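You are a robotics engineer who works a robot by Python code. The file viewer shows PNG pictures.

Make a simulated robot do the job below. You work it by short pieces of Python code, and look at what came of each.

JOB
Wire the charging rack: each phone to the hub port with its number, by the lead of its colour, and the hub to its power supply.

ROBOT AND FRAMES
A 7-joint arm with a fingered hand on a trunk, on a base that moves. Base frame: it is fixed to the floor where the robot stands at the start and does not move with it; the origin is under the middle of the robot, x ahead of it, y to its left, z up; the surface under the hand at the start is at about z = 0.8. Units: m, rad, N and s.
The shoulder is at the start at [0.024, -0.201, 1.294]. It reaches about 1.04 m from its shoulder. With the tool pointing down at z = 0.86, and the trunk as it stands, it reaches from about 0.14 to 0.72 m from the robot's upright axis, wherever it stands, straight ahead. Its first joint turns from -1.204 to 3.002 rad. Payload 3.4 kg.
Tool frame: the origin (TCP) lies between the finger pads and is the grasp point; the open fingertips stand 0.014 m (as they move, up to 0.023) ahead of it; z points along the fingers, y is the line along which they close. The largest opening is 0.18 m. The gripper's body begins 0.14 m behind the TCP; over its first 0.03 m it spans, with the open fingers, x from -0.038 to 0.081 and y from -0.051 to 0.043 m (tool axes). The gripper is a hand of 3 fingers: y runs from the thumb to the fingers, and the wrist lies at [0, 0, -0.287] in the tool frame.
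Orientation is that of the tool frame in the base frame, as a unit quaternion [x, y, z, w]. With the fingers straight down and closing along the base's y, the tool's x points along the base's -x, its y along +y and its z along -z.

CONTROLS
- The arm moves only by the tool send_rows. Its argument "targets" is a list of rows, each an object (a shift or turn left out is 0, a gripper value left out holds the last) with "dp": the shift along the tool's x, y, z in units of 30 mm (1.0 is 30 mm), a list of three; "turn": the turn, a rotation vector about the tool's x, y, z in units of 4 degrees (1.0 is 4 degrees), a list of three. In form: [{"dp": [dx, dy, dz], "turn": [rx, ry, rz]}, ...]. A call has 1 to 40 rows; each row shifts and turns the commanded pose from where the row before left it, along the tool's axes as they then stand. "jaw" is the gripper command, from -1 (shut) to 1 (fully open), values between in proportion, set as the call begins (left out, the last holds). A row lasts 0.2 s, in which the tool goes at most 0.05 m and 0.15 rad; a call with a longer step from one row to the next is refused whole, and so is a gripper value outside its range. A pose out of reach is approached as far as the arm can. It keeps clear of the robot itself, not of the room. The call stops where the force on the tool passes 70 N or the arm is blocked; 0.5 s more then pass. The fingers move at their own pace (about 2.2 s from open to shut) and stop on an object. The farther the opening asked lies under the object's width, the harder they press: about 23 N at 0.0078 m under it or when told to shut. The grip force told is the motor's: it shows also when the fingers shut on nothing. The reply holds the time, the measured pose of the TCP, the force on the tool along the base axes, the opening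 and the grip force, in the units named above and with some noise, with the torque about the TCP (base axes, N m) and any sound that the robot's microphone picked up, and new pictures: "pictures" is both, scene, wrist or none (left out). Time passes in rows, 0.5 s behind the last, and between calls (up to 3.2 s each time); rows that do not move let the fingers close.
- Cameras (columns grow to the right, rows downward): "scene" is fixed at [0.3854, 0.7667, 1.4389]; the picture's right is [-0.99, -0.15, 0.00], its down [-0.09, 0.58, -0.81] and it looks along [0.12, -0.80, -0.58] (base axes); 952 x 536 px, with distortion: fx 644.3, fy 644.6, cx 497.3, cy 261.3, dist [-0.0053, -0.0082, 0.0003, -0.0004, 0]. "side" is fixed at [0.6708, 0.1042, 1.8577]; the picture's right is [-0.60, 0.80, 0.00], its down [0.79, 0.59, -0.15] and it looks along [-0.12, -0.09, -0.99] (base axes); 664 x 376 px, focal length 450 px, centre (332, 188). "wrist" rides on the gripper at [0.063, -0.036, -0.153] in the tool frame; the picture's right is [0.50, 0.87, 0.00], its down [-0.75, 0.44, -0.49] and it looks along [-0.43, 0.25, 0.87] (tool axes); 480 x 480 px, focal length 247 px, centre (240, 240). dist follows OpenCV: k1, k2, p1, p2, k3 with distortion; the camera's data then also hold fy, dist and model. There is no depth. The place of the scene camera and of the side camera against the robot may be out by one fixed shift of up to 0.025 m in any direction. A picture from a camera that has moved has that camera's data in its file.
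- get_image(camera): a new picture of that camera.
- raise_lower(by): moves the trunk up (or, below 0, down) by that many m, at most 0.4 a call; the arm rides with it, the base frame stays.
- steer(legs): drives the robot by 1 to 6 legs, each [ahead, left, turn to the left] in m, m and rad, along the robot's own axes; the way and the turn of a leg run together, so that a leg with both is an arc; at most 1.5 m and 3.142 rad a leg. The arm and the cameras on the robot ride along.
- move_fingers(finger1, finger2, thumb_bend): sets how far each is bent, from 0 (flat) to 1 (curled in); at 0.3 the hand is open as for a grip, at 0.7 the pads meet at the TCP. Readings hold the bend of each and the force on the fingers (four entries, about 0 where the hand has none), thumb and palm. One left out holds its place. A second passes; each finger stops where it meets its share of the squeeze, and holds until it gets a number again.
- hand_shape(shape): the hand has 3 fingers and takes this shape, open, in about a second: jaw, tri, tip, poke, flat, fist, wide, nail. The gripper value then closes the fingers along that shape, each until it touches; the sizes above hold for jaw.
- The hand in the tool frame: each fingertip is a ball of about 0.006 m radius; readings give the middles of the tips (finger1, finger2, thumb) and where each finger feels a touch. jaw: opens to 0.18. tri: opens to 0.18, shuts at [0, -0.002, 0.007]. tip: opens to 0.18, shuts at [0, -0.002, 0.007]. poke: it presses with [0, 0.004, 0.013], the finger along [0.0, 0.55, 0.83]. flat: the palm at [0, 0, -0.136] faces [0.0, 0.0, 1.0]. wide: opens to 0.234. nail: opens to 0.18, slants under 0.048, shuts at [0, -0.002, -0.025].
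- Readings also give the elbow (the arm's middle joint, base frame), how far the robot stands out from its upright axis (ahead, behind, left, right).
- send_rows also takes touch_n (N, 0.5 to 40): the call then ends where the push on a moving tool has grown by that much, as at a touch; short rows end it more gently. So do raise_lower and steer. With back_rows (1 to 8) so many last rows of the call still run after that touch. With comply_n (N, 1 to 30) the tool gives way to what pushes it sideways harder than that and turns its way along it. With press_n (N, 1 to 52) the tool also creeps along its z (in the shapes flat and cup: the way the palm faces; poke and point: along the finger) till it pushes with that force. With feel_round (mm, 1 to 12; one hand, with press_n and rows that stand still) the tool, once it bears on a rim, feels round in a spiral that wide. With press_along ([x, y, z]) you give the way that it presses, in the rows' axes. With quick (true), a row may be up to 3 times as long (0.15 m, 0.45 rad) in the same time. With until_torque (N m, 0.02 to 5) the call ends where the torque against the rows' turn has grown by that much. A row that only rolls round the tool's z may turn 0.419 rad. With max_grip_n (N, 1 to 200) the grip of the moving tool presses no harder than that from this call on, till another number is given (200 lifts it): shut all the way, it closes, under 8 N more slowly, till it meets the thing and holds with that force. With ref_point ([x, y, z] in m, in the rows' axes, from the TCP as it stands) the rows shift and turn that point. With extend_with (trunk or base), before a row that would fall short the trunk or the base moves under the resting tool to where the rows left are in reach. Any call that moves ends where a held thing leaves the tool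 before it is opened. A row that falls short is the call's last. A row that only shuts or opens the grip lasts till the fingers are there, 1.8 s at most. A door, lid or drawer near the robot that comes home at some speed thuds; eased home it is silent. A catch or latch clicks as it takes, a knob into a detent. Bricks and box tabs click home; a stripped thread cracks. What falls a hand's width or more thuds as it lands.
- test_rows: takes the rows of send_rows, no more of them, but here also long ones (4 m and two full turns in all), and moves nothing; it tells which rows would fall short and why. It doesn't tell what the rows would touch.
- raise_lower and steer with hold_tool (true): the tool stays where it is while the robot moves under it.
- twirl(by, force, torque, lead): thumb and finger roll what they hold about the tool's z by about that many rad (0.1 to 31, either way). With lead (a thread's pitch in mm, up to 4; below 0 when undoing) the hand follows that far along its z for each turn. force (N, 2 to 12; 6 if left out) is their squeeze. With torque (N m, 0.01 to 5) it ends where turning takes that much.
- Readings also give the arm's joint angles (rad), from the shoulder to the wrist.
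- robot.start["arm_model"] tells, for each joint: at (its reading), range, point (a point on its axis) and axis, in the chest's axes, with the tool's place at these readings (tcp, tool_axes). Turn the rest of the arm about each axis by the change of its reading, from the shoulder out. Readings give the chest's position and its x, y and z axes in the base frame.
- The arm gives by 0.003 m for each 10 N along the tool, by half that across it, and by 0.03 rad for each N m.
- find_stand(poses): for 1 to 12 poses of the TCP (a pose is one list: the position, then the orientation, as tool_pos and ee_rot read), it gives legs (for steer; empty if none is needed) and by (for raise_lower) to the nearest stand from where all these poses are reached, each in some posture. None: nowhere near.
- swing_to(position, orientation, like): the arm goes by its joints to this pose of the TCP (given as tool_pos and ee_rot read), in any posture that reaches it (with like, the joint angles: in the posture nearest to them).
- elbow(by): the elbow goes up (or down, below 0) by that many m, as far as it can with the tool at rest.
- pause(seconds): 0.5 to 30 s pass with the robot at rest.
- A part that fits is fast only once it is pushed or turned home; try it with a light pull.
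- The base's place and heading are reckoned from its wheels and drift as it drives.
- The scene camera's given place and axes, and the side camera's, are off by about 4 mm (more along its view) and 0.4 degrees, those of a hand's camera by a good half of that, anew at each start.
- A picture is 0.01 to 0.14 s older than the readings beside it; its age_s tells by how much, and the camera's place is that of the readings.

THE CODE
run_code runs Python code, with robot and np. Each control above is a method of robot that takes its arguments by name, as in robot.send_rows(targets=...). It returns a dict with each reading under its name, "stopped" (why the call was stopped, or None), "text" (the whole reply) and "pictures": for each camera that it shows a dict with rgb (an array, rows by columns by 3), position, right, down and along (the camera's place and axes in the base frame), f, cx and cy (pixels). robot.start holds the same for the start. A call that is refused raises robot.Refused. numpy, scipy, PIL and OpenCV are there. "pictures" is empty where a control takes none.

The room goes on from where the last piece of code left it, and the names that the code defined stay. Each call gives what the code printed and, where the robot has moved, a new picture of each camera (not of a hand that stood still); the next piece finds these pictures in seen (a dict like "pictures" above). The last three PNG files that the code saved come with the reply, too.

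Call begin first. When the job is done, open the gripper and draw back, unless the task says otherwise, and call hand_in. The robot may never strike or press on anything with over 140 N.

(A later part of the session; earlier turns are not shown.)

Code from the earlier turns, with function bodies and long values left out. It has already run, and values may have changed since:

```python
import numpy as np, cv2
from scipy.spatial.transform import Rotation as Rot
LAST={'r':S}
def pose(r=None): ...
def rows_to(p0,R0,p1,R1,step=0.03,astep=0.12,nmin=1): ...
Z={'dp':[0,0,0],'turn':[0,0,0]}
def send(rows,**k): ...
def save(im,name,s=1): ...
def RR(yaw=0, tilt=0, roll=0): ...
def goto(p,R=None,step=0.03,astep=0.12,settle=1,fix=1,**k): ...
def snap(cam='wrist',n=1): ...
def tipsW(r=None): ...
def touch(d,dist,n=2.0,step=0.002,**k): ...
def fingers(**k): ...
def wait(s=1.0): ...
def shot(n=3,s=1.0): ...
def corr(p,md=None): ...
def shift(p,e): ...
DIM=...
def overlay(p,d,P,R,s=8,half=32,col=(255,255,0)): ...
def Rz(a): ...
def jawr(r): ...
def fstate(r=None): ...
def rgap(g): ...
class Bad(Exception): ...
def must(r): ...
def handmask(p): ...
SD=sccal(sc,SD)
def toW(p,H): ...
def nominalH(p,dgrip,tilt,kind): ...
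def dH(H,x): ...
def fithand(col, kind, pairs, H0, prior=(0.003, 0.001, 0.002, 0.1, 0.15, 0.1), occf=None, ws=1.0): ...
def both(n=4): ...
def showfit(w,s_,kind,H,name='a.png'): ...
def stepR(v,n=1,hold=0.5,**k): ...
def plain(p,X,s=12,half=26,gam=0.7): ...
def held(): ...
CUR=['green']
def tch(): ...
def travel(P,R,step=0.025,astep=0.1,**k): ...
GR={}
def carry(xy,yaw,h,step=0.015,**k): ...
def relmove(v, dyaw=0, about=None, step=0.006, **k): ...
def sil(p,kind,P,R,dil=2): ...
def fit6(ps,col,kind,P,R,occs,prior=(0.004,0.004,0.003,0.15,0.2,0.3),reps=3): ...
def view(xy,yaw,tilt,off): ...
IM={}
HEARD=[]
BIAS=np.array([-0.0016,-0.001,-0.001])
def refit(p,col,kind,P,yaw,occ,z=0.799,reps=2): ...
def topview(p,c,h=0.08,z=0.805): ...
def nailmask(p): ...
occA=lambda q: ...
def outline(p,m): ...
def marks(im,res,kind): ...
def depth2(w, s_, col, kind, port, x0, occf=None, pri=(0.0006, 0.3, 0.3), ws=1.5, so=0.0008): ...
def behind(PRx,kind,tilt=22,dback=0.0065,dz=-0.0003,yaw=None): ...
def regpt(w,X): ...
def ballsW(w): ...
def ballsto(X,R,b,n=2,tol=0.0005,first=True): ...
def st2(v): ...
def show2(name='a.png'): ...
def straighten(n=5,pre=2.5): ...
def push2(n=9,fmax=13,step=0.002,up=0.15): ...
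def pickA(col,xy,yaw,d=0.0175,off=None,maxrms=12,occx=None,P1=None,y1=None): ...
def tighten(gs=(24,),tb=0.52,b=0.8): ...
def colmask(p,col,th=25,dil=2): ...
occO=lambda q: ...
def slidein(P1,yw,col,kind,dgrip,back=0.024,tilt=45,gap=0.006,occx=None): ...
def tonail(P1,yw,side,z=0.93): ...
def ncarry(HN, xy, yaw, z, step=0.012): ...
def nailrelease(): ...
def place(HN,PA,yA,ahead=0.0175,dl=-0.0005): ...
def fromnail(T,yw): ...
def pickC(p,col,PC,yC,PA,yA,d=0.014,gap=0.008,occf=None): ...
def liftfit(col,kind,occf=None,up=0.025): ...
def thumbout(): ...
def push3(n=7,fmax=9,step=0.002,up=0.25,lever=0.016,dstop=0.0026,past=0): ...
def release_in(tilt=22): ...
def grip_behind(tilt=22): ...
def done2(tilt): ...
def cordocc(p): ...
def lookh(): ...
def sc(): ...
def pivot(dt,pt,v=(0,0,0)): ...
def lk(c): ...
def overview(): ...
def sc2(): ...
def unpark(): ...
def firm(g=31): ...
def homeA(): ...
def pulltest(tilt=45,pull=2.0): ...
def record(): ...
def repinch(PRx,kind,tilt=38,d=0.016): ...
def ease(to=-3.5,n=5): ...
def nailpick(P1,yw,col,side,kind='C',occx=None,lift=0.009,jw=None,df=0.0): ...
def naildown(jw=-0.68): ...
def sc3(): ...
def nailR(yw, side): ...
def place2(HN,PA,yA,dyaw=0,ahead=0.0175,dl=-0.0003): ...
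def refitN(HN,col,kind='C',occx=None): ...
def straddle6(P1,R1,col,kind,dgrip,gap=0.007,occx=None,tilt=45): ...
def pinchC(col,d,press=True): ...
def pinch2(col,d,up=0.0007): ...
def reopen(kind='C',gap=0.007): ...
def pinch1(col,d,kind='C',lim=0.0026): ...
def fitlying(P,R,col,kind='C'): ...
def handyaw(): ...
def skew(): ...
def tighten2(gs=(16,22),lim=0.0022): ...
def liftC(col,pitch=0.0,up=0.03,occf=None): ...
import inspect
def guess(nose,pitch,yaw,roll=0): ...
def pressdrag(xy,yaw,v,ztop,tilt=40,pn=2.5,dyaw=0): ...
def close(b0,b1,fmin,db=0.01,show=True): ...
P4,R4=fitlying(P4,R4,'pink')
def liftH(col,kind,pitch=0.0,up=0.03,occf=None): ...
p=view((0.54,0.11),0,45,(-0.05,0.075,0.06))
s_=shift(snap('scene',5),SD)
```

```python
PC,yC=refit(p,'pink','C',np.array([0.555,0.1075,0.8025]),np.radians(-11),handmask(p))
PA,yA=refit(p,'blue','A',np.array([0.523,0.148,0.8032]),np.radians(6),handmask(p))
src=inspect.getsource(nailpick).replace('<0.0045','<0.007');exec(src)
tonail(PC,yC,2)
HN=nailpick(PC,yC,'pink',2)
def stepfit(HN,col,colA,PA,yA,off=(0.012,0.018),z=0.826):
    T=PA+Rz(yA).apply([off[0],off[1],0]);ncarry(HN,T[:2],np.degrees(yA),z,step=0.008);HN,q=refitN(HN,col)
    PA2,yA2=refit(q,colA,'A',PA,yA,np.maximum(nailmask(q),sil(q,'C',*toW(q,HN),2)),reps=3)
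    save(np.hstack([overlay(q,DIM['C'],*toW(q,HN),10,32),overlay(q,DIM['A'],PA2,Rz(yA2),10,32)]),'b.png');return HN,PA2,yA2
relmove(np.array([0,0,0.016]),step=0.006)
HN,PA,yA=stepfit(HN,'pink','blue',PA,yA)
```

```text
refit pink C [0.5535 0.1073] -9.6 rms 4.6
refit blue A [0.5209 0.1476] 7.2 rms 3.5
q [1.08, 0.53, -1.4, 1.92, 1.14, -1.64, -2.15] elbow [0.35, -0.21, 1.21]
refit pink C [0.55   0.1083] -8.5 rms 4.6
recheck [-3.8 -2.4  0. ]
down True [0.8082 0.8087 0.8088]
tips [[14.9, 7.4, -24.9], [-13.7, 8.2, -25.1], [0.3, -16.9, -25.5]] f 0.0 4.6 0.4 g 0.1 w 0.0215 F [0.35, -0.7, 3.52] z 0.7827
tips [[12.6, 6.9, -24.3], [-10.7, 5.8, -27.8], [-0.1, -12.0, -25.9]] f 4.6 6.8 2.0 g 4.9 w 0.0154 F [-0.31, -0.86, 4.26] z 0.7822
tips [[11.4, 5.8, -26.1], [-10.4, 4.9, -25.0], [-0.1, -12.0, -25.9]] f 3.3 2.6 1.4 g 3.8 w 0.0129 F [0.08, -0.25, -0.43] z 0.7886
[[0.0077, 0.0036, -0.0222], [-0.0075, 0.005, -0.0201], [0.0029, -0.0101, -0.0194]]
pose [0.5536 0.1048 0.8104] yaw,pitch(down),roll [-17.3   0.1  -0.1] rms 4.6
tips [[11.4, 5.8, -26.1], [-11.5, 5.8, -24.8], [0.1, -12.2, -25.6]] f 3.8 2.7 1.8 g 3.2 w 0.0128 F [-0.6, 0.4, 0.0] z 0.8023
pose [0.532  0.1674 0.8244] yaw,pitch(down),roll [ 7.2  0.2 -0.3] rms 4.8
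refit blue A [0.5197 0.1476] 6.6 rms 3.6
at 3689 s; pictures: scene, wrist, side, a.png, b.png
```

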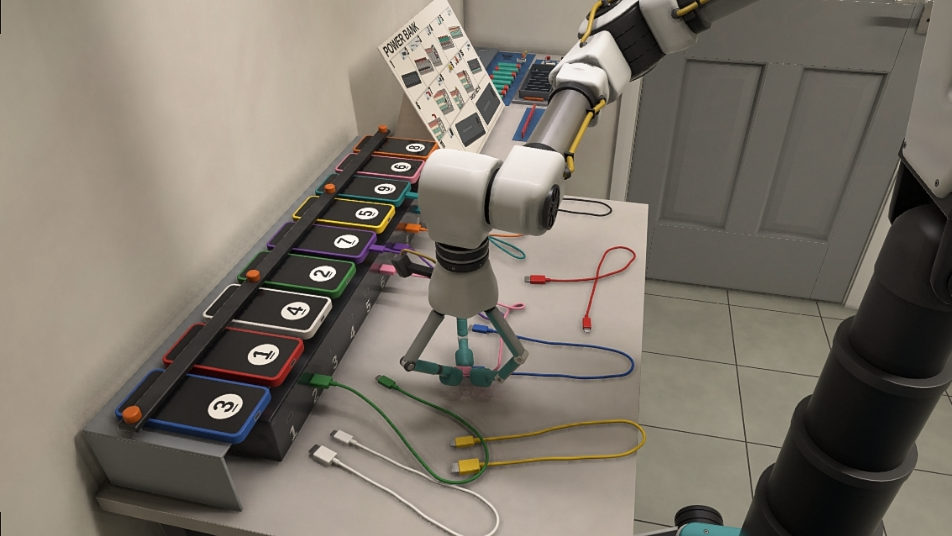

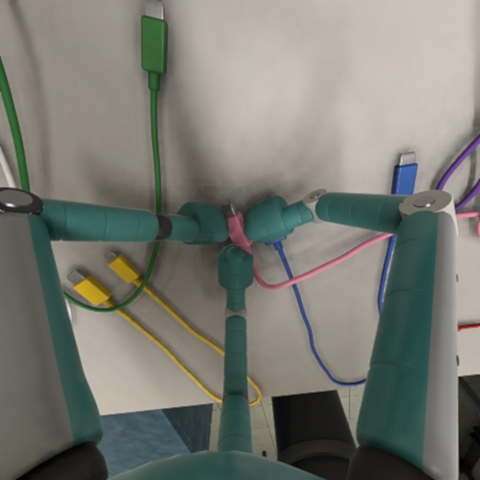

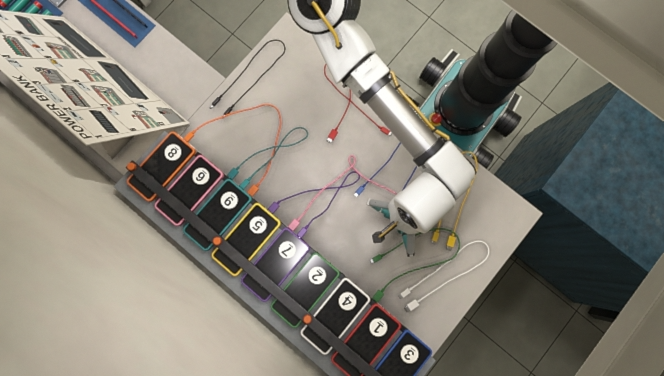

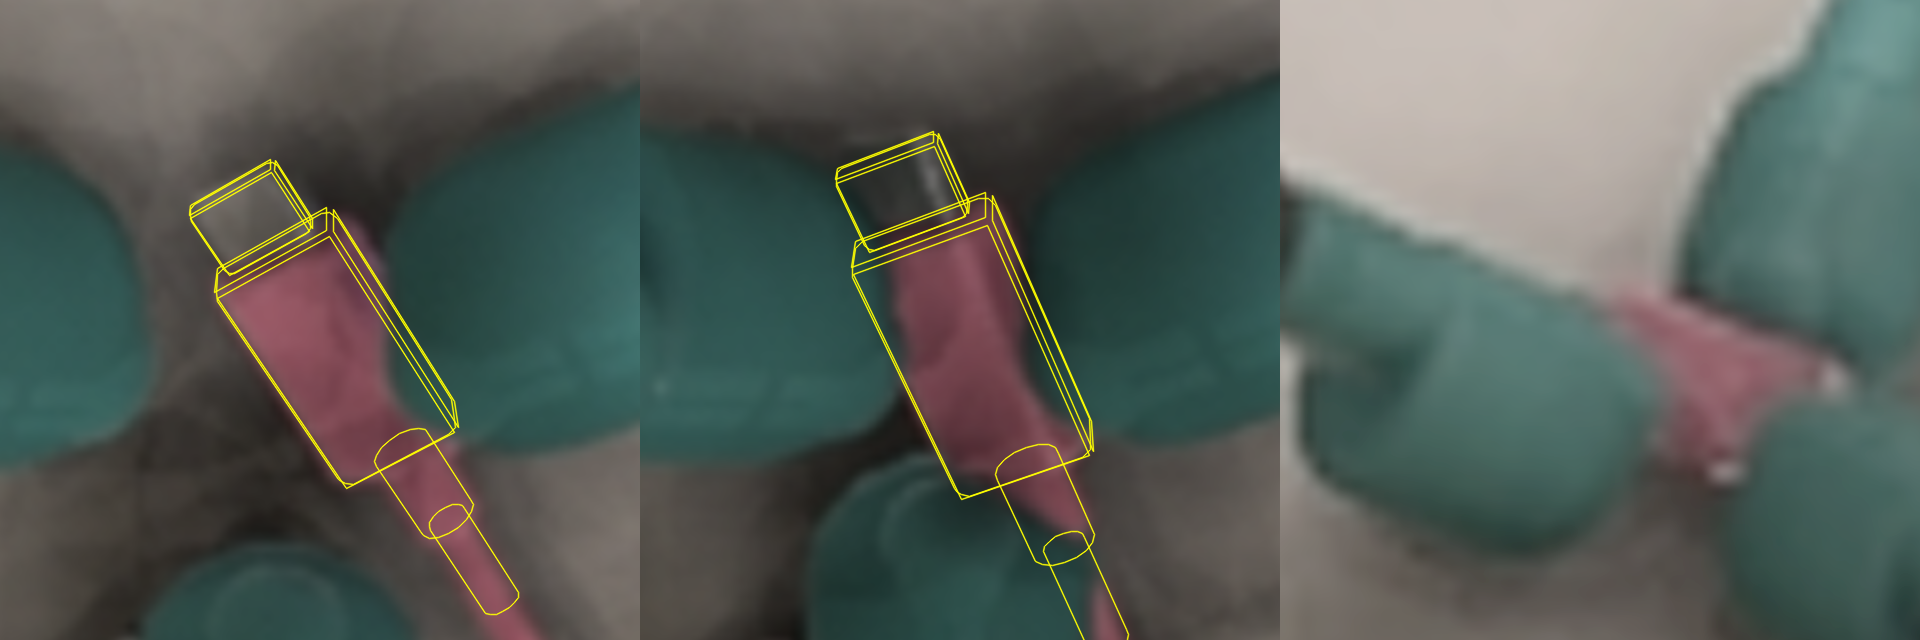

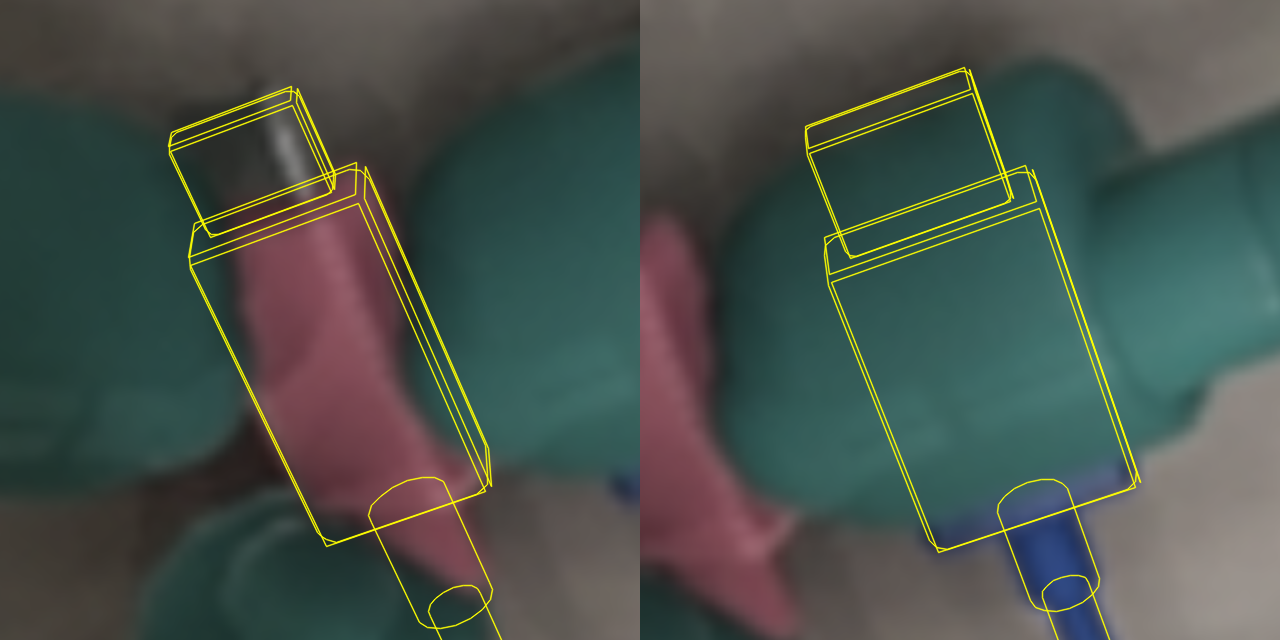

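```python
T=place(HN,PA,yA,ahead=-0.0105,dl=0.0005);save(IM['pl'],'b.png')
nailrelease();p=fromnail(T,yA)
```

```text
tips [[11.4, 5.8, -26.1], [-11.5, 5.8, -24.8], [0.1, -11.6, -26.1]] f 4.1 2.8 1.8 g 3.6 w 0.0127 F [-0.1, -0.9, 0.4] z 0.796
off [1.3 1.2 0. ]
on step True [0.82   0.8186 0.82  ]
tips [[11.4, 5.8, -26.1], [-11.5, 5.8, -24.8], [0.1, -11.6, -26.1]] f 4.5 2.8 2.2 g 4.0 w 0.0128 F [-0.2, 1.2, 0.4] z 0.7939
on step True [0.8198 0.8194 0.8201]
tips [[17.6, 10.0, -25.6], [-16.6, 9.1, -25.2], [-0.1, -19.1, -24.6]] f 0.0 0.1 0.0 g 0.0 w 0.0256 F [0.17, -0.17, 0.12] z 0.7937
at 3711 s; pictures: scene, wrist, side, b.png, a.png
```

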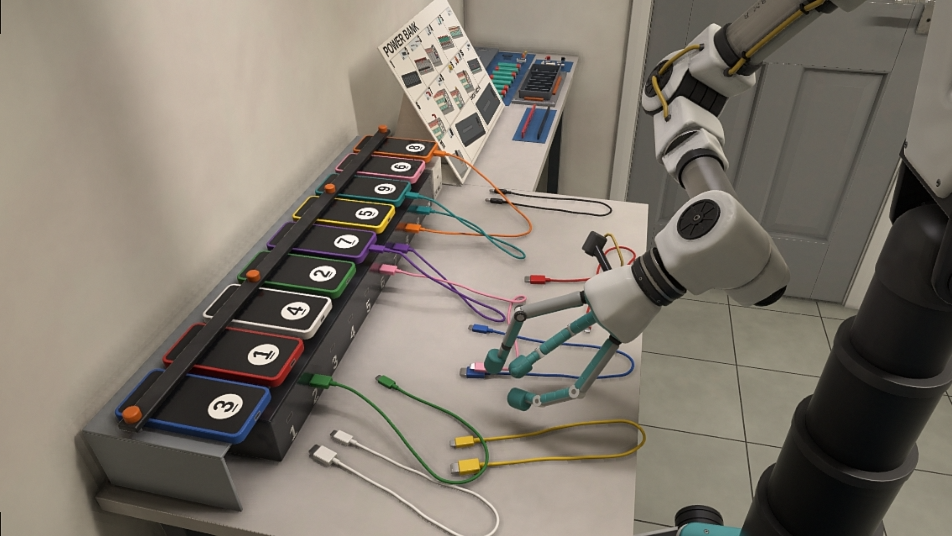

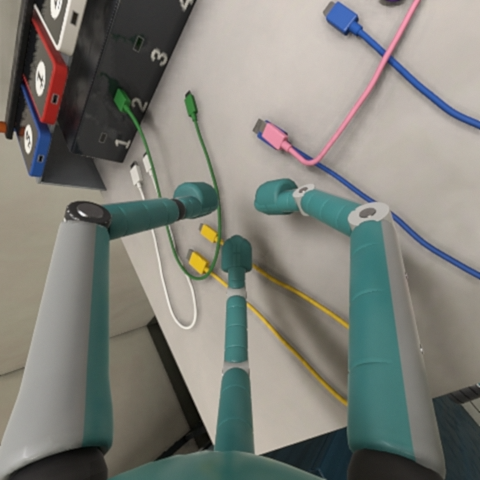

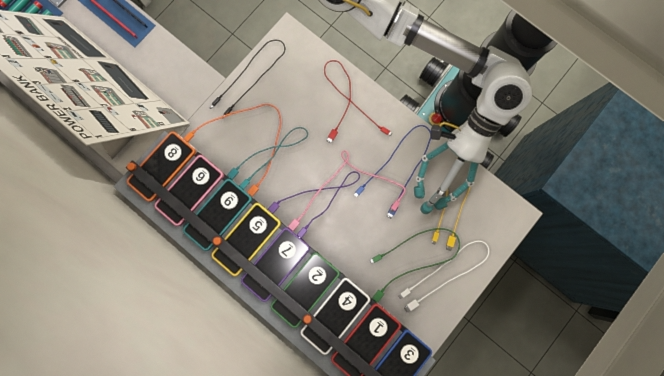

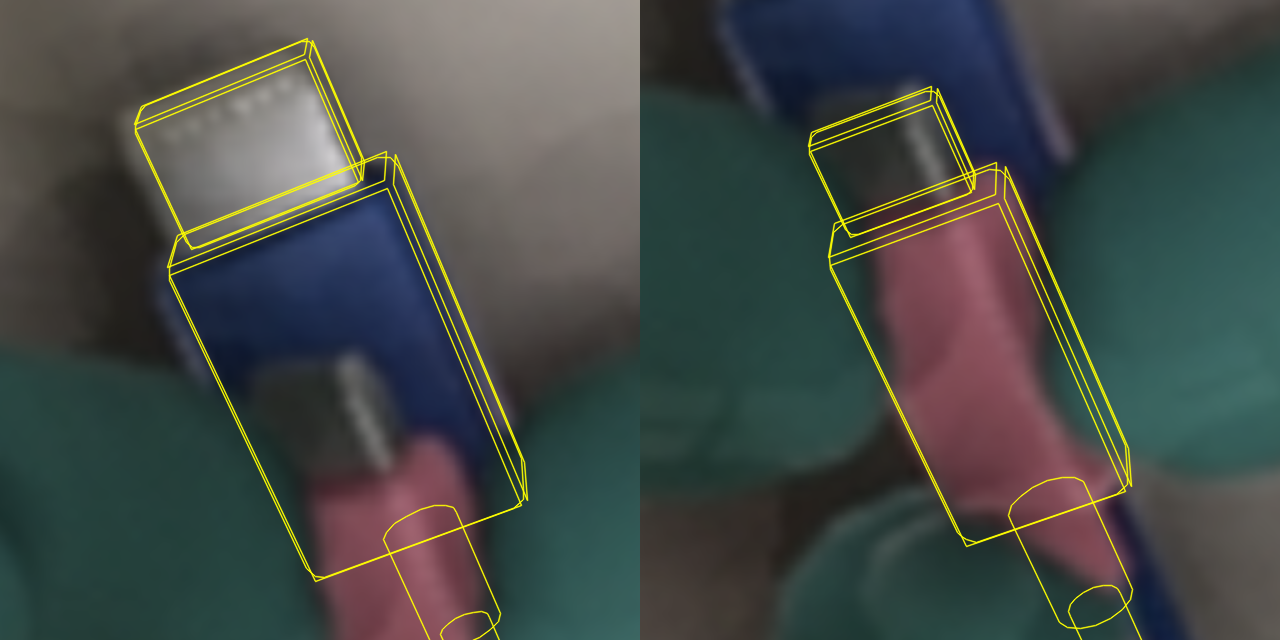

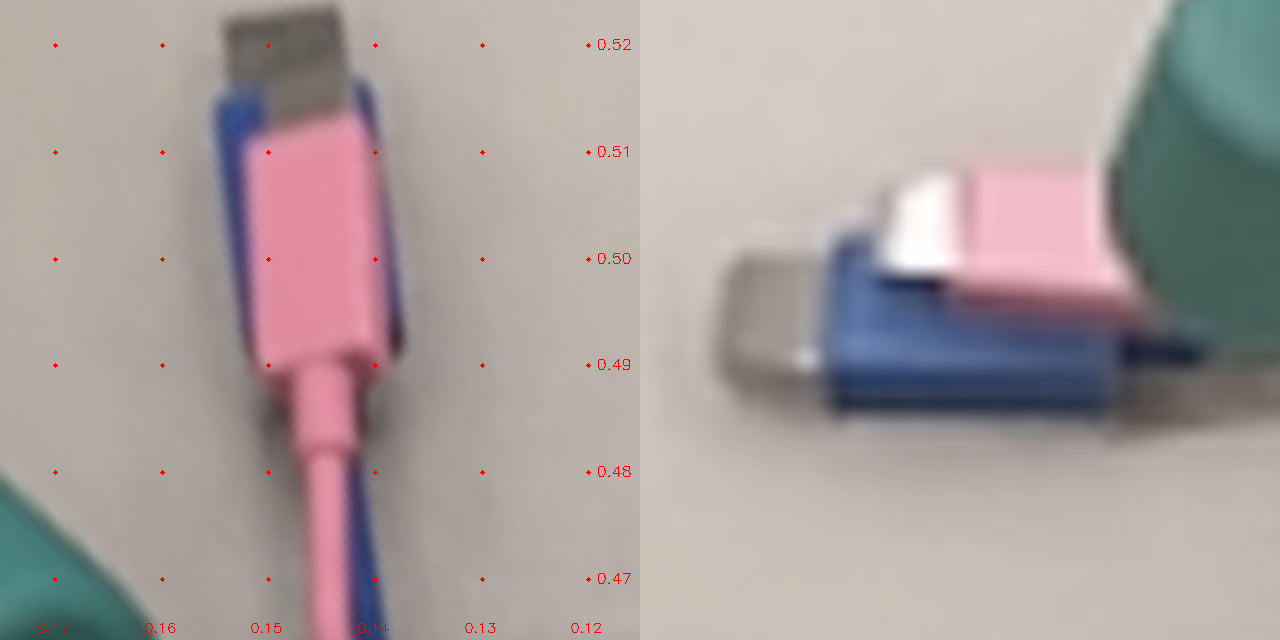

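```python
s_=shift(snap('scene',5),SD)
R0=Rot.from_euler('ZYX',[4,0,-15],degrees=True)
P4,R4=fit6([p],'pink','C',np.array([0.511,0.147,0.811]),R0,[handmask(p)],prior=(0.004,0.004,0.0006,0.4,0.1,0.3))
P4,R4=fit6([p],'pink','C',P4,R4,[handmask(p)],prior=(0.004,0.004,0.0006,0.4,0.1,0.3))
save(np.hstack([overlay(p,DIM['C'],P4,R4,12,27),plain(p,P4-[0.008,0,0],12,27),overlay(s_,DIM['C'],P4,R4,18,18)]),'a.png')
```

```text
pose [0.5106 0.146  0.8114] yaw,pitch(down),roll [  2.5  -2.3 -17.9] rms 5.4
pose [0.5107 0.1461 0.8114] yaw,pitch(down),roll [  2.4  -3.3 -17.6] rms 5.5
at 3711 s; pictures: a.png
```

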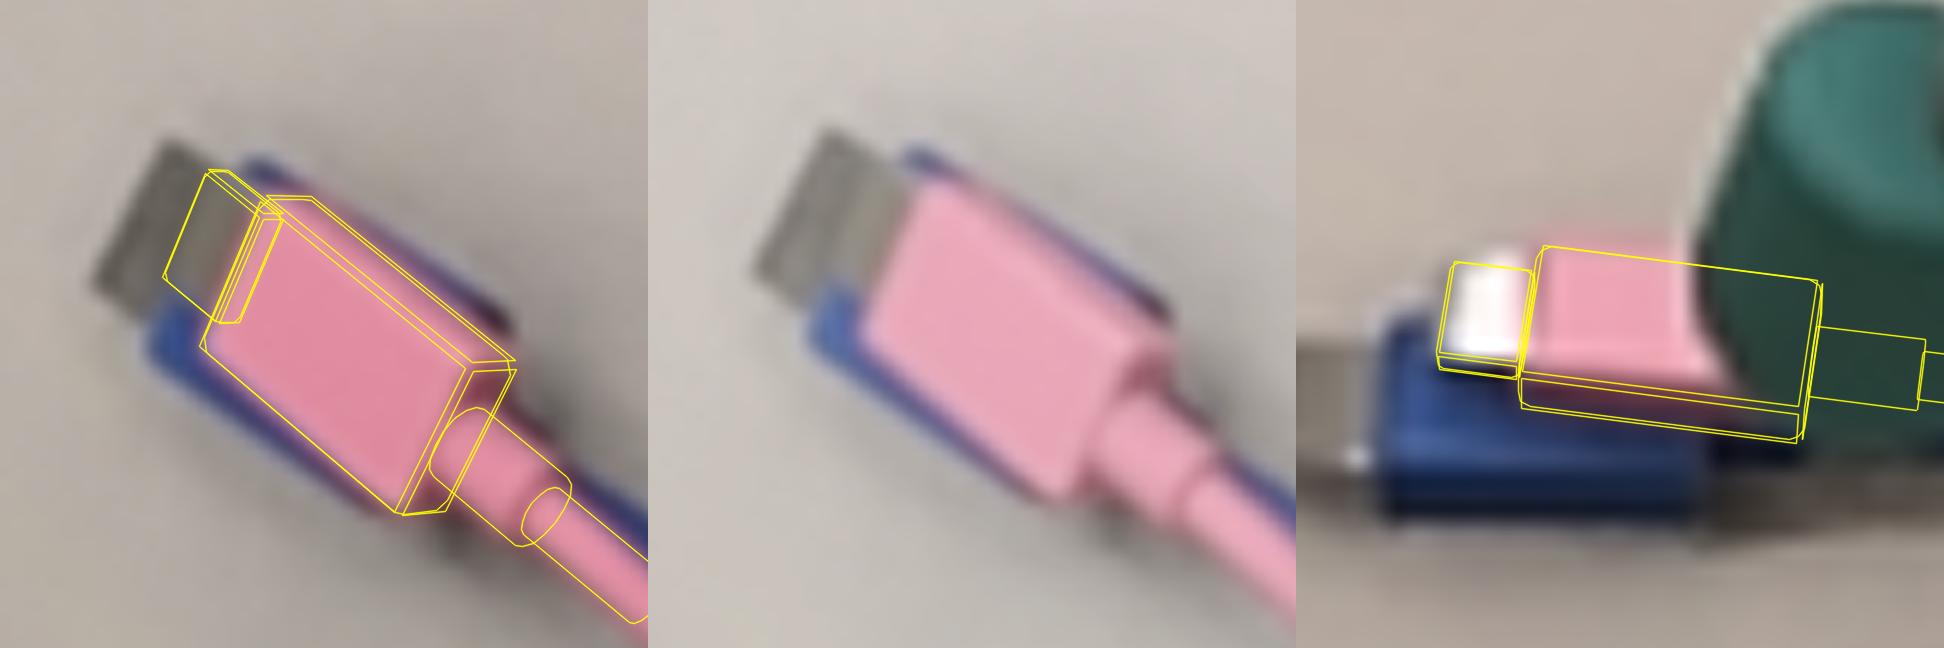

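```python
def RH(yaw,roll=0,tilt=45): return Rz(np.radians(yaw))*Rot.from_euler('x',roll,degrees=True)*RR(0,tilt,-90)
def tipsrel(P,R):
    Pt,Rt=pose();T=np.array(LAST['r']['fingertips'])[:2]+BIAS*0.6;return R.inv().apply(Pt+Rt.apply(T)-P)
def fitw(P,R,col,kind,occx=None,zs=0.0004,name='b.png'):
    q=corr(shot(3,0.5));occ=handmask(q)
    if occx: occ=np.maximum(occ,occx(q))
    P2,R2=fit6([q],col,kind,P,R,[occ],prior=(0.004,0.004,zs,0.2,0.05,0.3));t=tipsrel(P2,R2);print('tips in plug frame',(t*1000).round(1).tolist(),'tip z',tipsW()[:2,2].round(4))
    save(np.hstack([overlay(q,DIM[kind],P2,R2,10,32),plain(shift(snap('scene',3),SD),P2-R2.apply([0.01,0,0]),16,20)]),name);return P2,R2,t
def straddle7(P1,R1,col,kind,d,roll=0,b=0.652,occx=None,up=0.0008,tilt=45):
    yw=np.degrees(R1.as_euler('ZYX')[0]);R=RH(yw,roll,tilt);CUR[0]=col;GR.update(col=col,kind=kind,tilt=tilt,d=d-0.002,strong=True)
    r=6+(0.7-b)*225;bt=np.array([0,r*0.5e-3,0.007])+BIAS*0.6;r0=rgap(DIM[kind]['W'])*1e3
    G=P1+R1.apply([-d-(r-r0)*0.5e-3*np.cos(np.radians(tilt)),0,0]);G[2]=0.808
    travel(G+[0,0,0.04]-R.apply(bt),R,step=0.015,max_grip_n=10)
    for i in range(3): fingers(finger1=b,finger2=b,thumb_bend=0.0)
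    must(goto(G+[0,0,0.016]-R.apply(bt),R,fix=1,step=0.006))
    r=touch([0,0,-1],0.022,n=1.2,step=0.0015);T=tipsW();print('down',r['stopped'] is not None,T[:,2].round(4))
    if T[:2,2].min()>0.8112: fitw(P1,R1,col,kind,occx);raise Bad('touched high')
    stepR([0,0,up]);return fitw(P1,R1,col,kind,occx)
P5,R5,t=straddle7(P4,R4,'pink','C',0.018,roll=-6);fstate()
```

```text
down True [0.8107 0.8075 0.9278]
pose [0.511  0.1467 0.8116] yaw,pitch(down),roll [  1.1  -2.6 -13.4] rms 5.8
tips in plug frame [[-19.9, -14.6, -2.4], [-20.0, 17.3, 1.5]] tip z [0.8111 0.8074]
tips [[15.3, 9.2, 6.4], [-16.8, 8.7, 7.3], [0.2, -137.9, -15.2]] f 0.1 2.2 0.0 g 1.1 w 0.1337 F [0.58, -0.47, 1.89] z 0.8204
at 3724 s; pictures: scene, wrist, side, b.png
```

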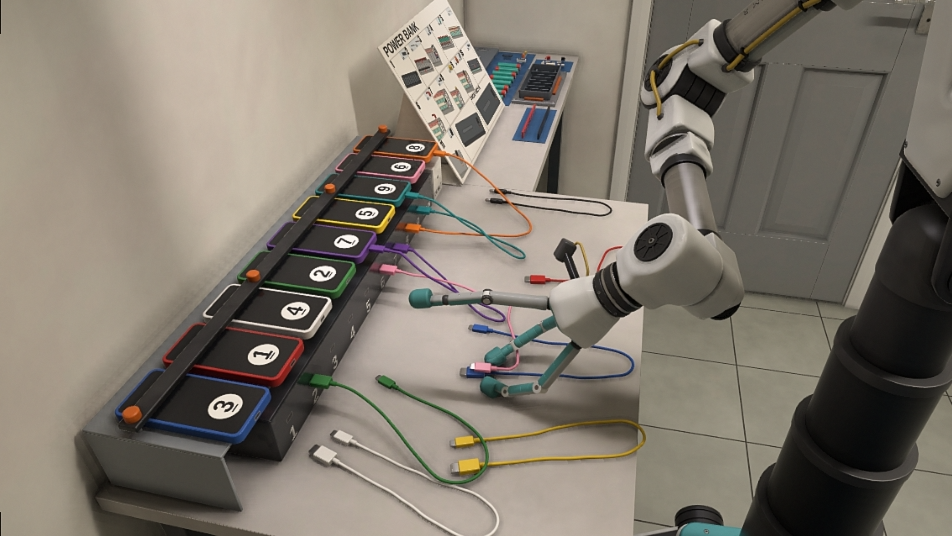

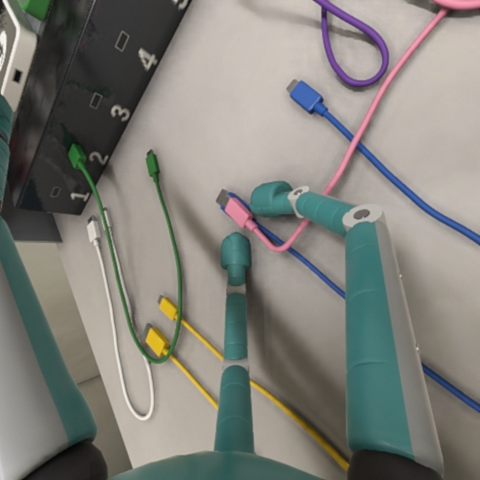

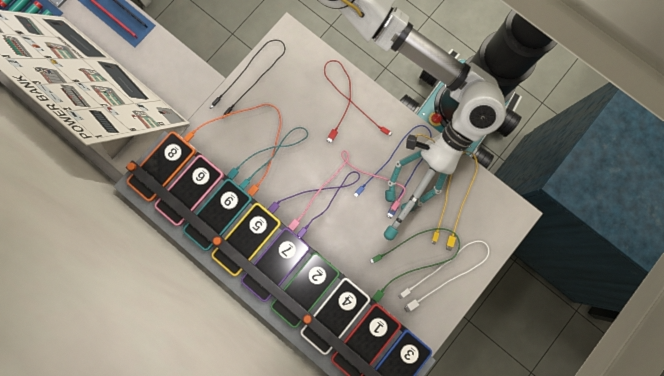

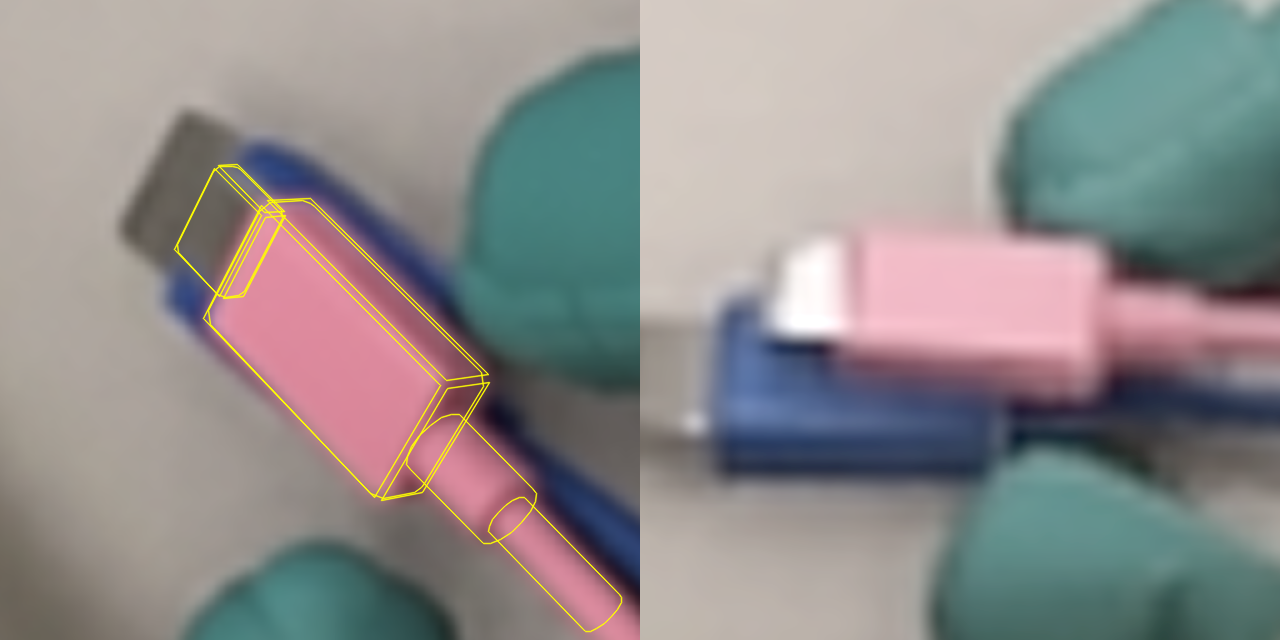

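```python
fingers(finger1=0.664,finger2=0.664);relmove(np.array([0.0003,-0.001,-0.0004]));wait(0.5);fstate()
close(0.672,0.685,2.5,db=0.009);tch()
P5,R5,t=fitw(P5,R5,'pink','C',zs=0.001)
```

```text
tips [[13.6, 8.0, 6.7], [-14.2, 7.8, 7.8], [0.2, -137.9, -15.2]] f 0.0 0.0 0.1 g 0.1 w 0.1325 F [-0.14, -0.14, 0.42] z 0.8188
0.672 [[12.3, 6.5, 7.0], [-12.6, 5.8, 6.9]] [0.2, 0.2] [0.67, 0.67] [0.8105 0.8084]
0.681 [[9.2, 4.8, 8.3], [-10.1, 5.3, 8.6]] [3.2, 3.4] [0.68, 0.67] [0.8106 0.808 ]
   touch [[5.8, 4.2, 5.8], [-5.6, 4.7, 7.5]] below centre [-1.8 -1.7] tip z [0.8106 0.8081]
pose [0.5127 0.1491 0.8122] yaw,pitch(down),roll [  3.8  -1.3 -10.3] rms 6.6
tips in plug frame [[-18.2, -11.0, -2.5], [-19.1, 9.1, -1.3]] tip z [0.8106 0.8081]
at 3730 s; pictures: scene, wrist, side, b.png
```

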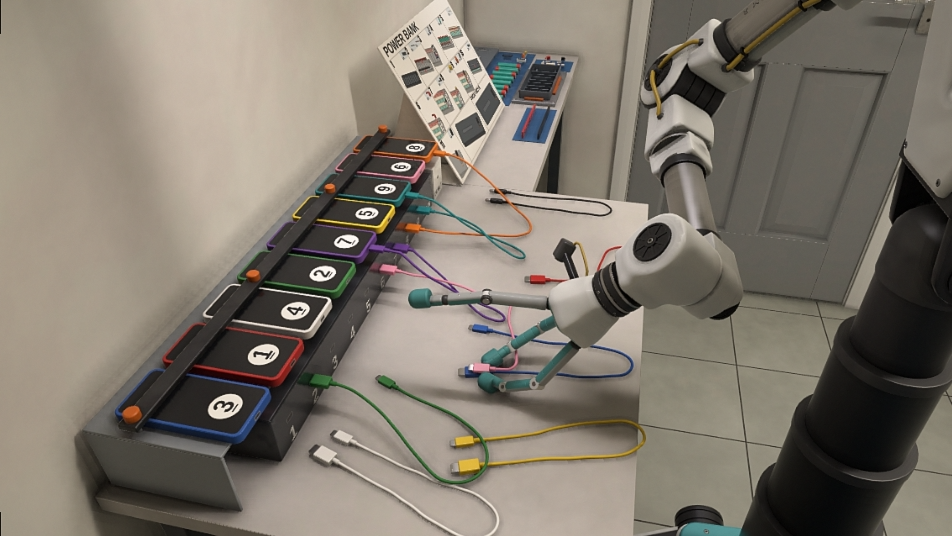

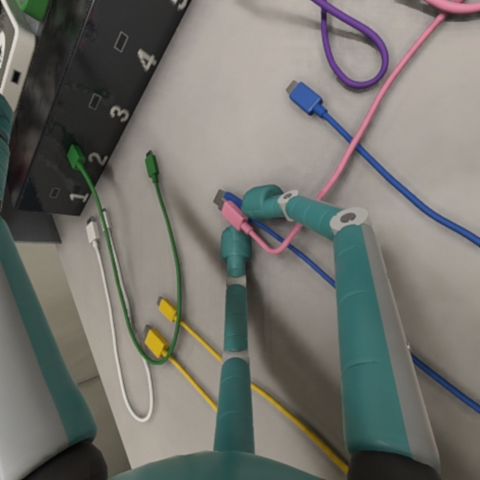

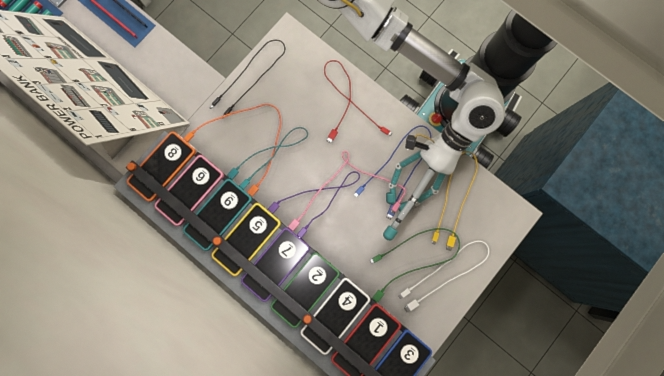

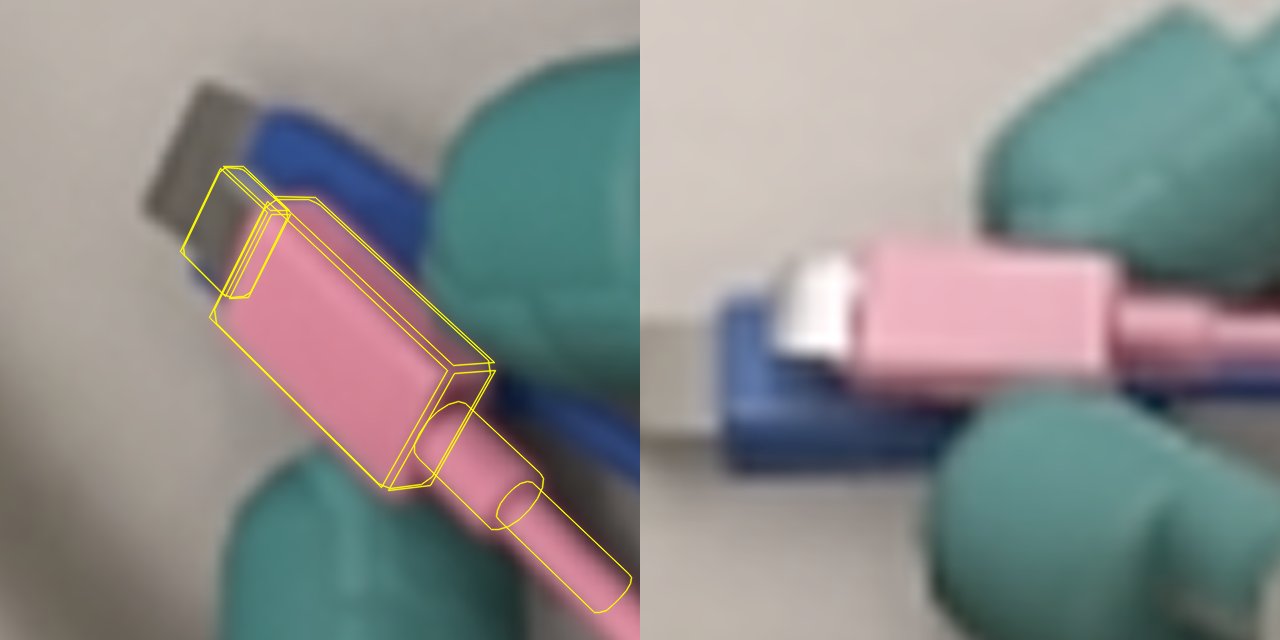

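```python
def turnabout(dR,c,v=np.zeros(3)):
    P,R=pose();must(send(rows_to(P,R,c+dR.apply(P-c)+v,dR*R,0.003,0.03)+[Z]))
fingers(finger1=0.664,finger2=0.664)
c=tipsW()[:2].mean(0);turnabout(Rot.from_rotvec(Rz(0.05).apply([np.radians(-7),0,0])),c,np.array([0.0005,0.0003,0.0022]));wait(0.5)
P5,R5,t=fitw(P4,R4,'pink','C',zs=0.0004,name='a.png')
close(0.672,0.685,2.5,db=0.009);tch()
P5,R5,t=fitw(P5,R5,'pink','C',zs=0.001)
```

```text
pose [0.5095 0.1463 0.8113] yaw,pitch(down),roll [  0.8  -5.6 -15.6] rms 6.6
tips in plug frame [[-16.8, -14.0, 0.1], [-17.2, 12.2, 3.3]] tip z [0.8129 0.8089]
0.672 [[11.6, 8.6, 8.2], [-10.2, 5.5, 8.3]] [0.9, 1.0] [0.66, 0.67] [0.8121 0.8092]
0.681 [[10.3, 2.5, 7.1], [-11.6, 7.2, 9.2]] [3.4, 3.1] [0.68, 0.67] [0.8168 0.8072]
   touch [[5.6, 4.1, 8.2], [-6.8, 6.2, 7.8]] below centre [ 2.9 -2.7] tip z [0.8168 0.8072]
pose [0.5116 0.1503 0.8115] yaw,pitch(down),roll [  8.4  -3.8 -17.3] rms 7.6
tips in plug frame [[-17.0, -12.9, 3.4], [-17.3, 9.4, 0.2]] tip z [0.8168 0.8072]
at 3737 s; pictures: scene, wrist, side, a.png, b.png
```

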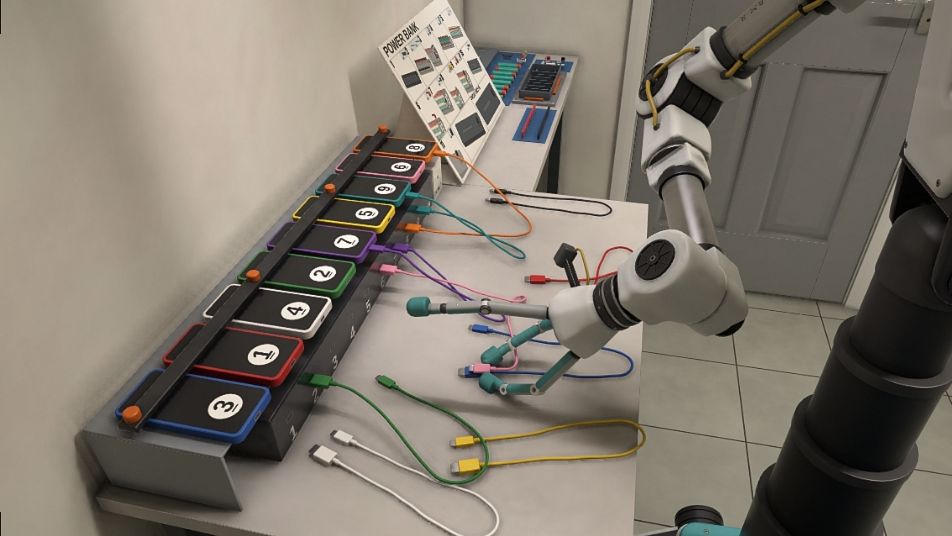

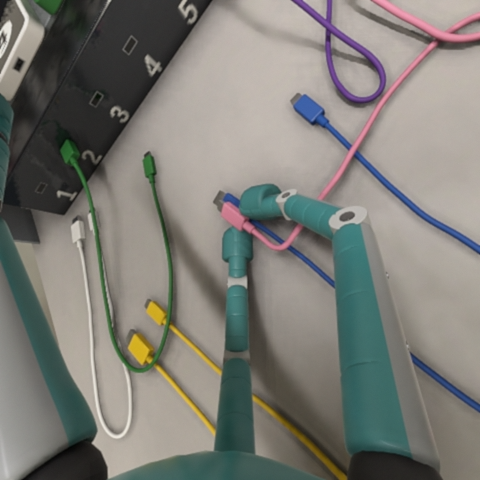

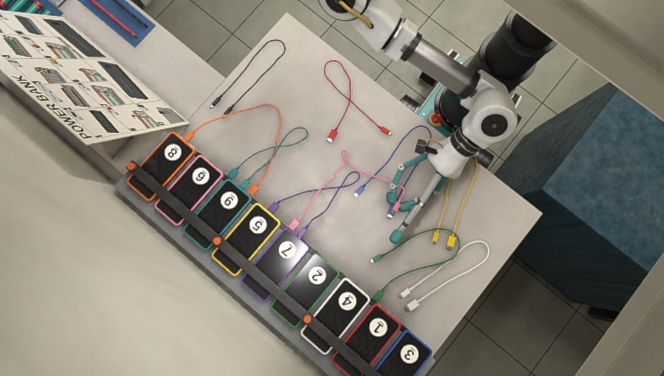

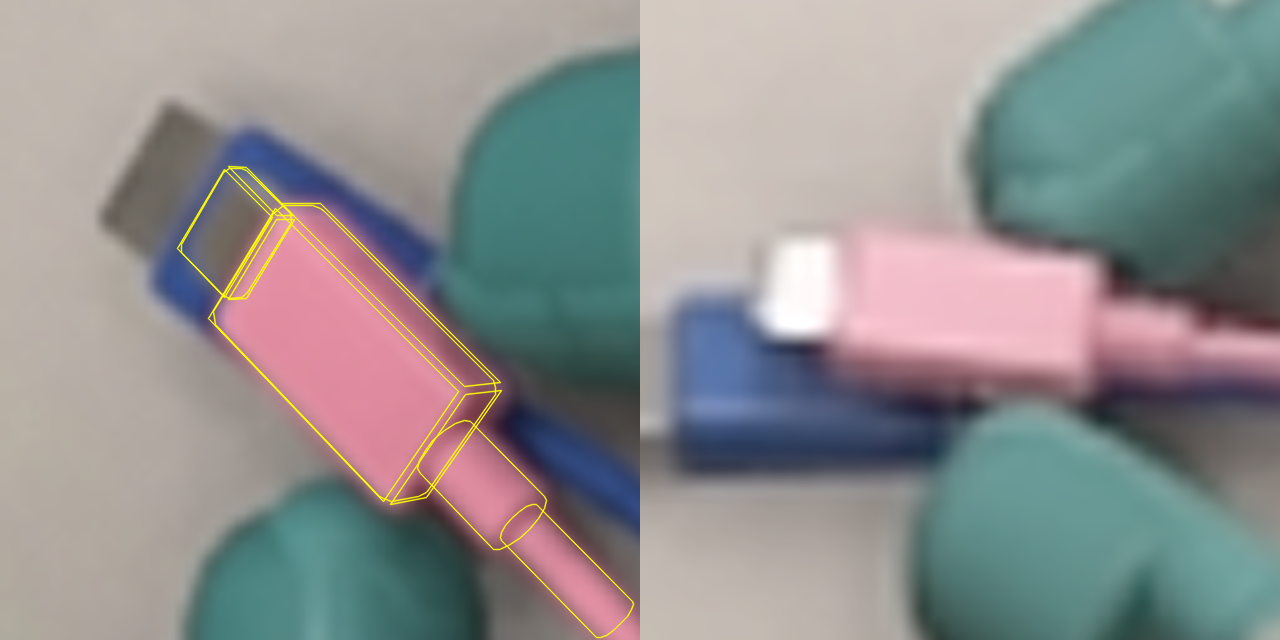

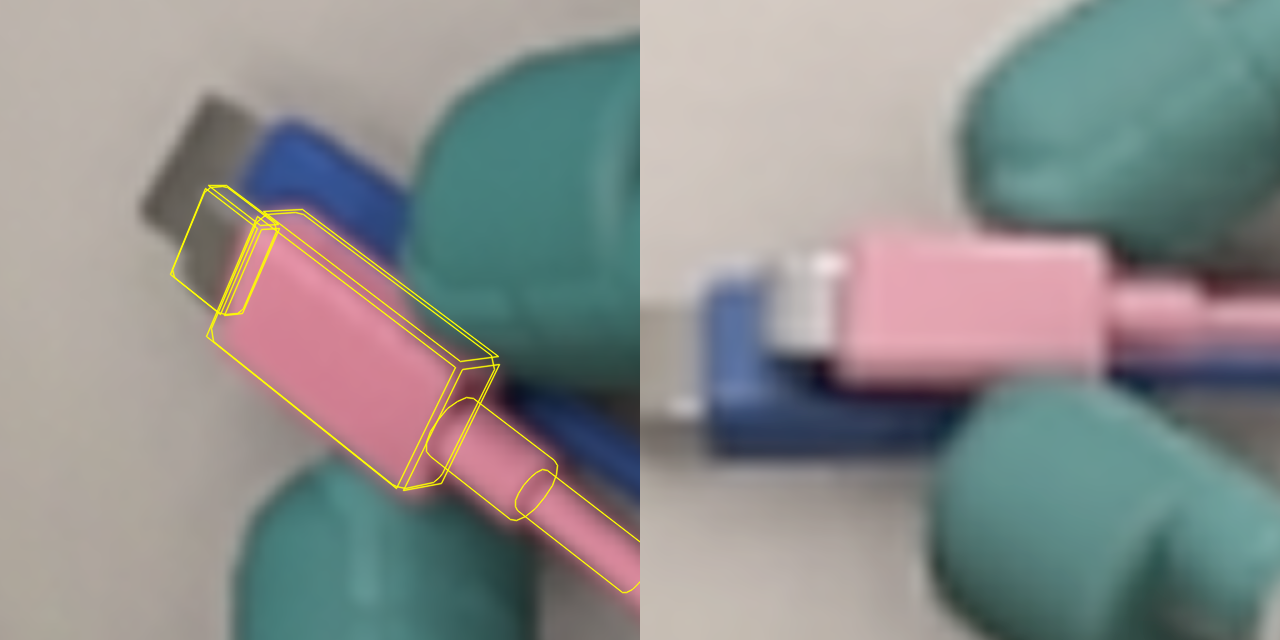

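```python
send([Z],max_grip_n=24)
close(0.693,0.693,7);tch();fstate()
P5,R5,t=fitw(P5,R5,'pink','C',zs=0.001);print(handyaw())
```

```text
0.693 [[11.1, 7.9, 9.0], [-9.2, 1.0, 6.2]] [0.6, 0.7] [0.67, 0.7] [0.8118 0.8138]
   touch [[3.4, -0.2, 4.9], [-4.8, 6.0, 8.1]] below centre [-6.6  3.7] tip z [0.8215 0.8066]
tips [[7.6, -3.9, 5.8], [-1.5, 11.4, 9.1], [0.2, -137.9, -15.2]] f 0.5 1.2 0.0 g 0.8 w 0.1203 F [-0.13, -0.01, 0.83] z 0.8211
pose [0.5271 0.1609 0.8118] yaw,pitch(down),roll [ 10.8  -5.7 -17. ] rms 7.0
tips in plug frame [[-28.2, -16.2, 9.8], [-30.9, -0.2, 6.1]] tip z [0.8224 0.8139]
[  2.5   0.  -13.2]
at 3744 s; pictures: scene, wrist, side, b.png
```

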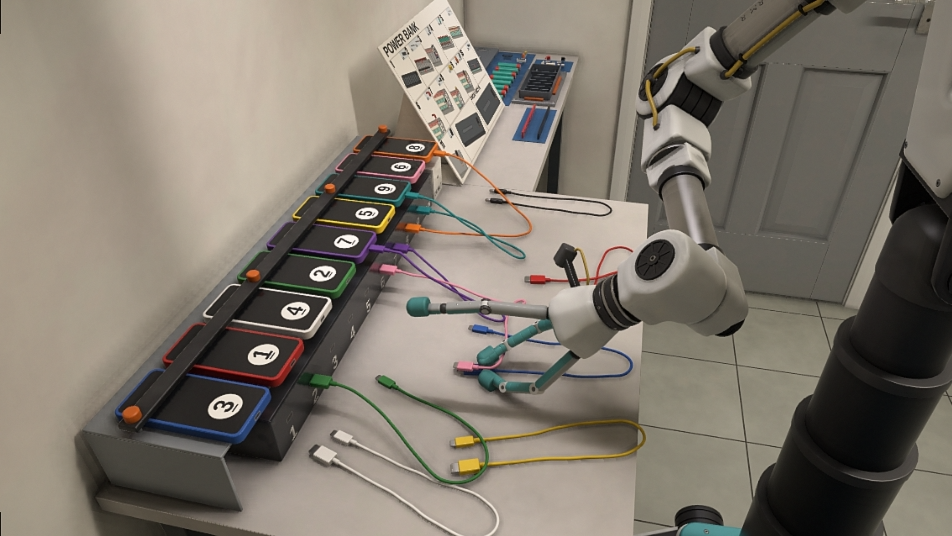

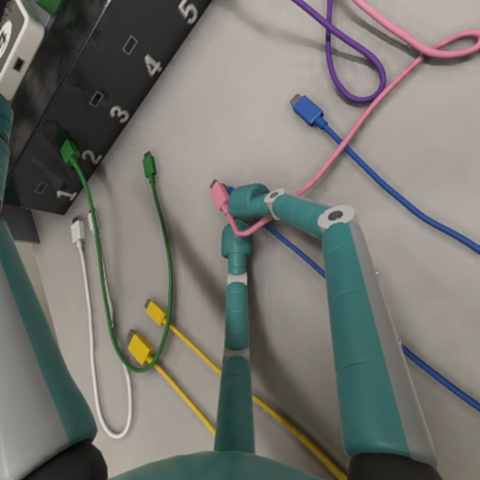

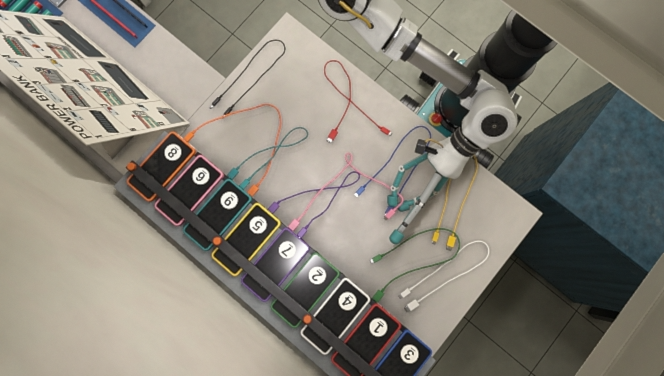

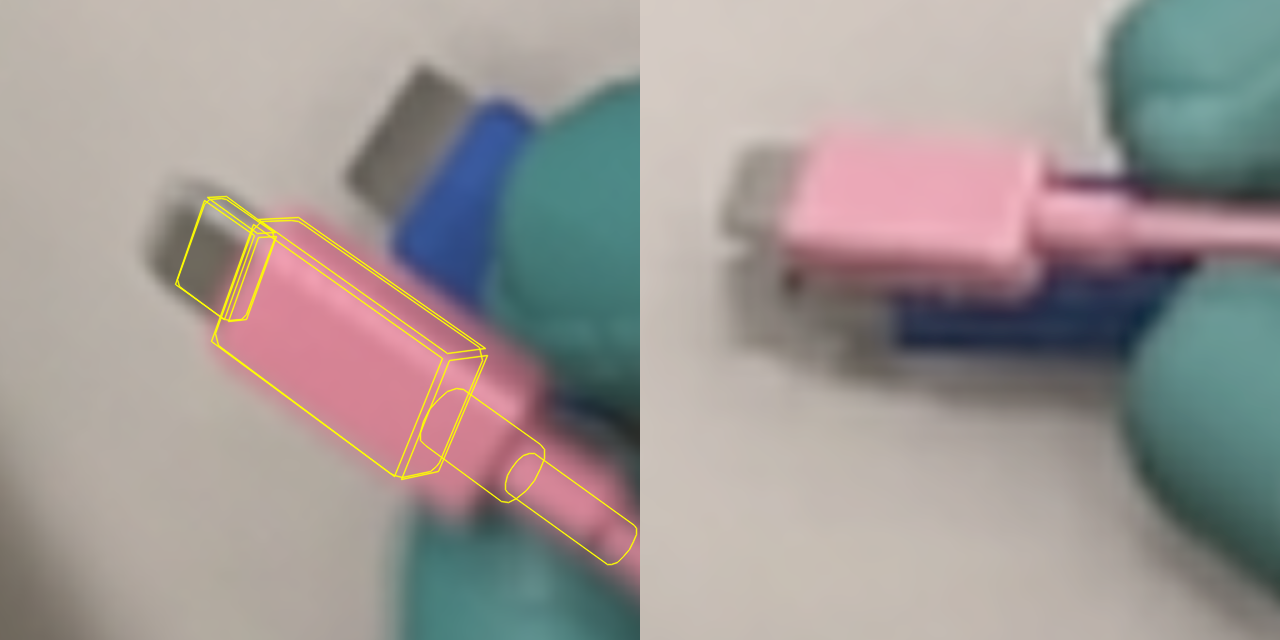

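```python
fstate()
for b in [0.68,0.665,0.65,0.635]: fingers(finger1=b,finger2=b)
fstate();q=corr(shot(2,0.5));s_=shift(snap('scene',4),SD);c=np.array([0.515,0.148,0.81])
save(np.hstack([plain(q,c,8,40),plain(s_,c,16,20)]),'a.png')
```

```text
tips [[6.1, -4.5, 6.5], [-9.3, 1.8, 7.4], [0.2, -137.9, -15.2]] f 0.0 0.0 0.1 g 0.2 w 0.1205 F [-0.53, 0.39, 0.0] z 0.8224
tips [[19.4, 11.6, 7.1], [-16.6, 9.0, 9.3], [0.2, -137.9, -15.2]] f 0.0 5.3 0.0 g 2.8 w 0.1362 F [-0.29, -0.91, 5.06] z 0.8233
at 3748 s; pictures: scene, wrist, side, a.png
```

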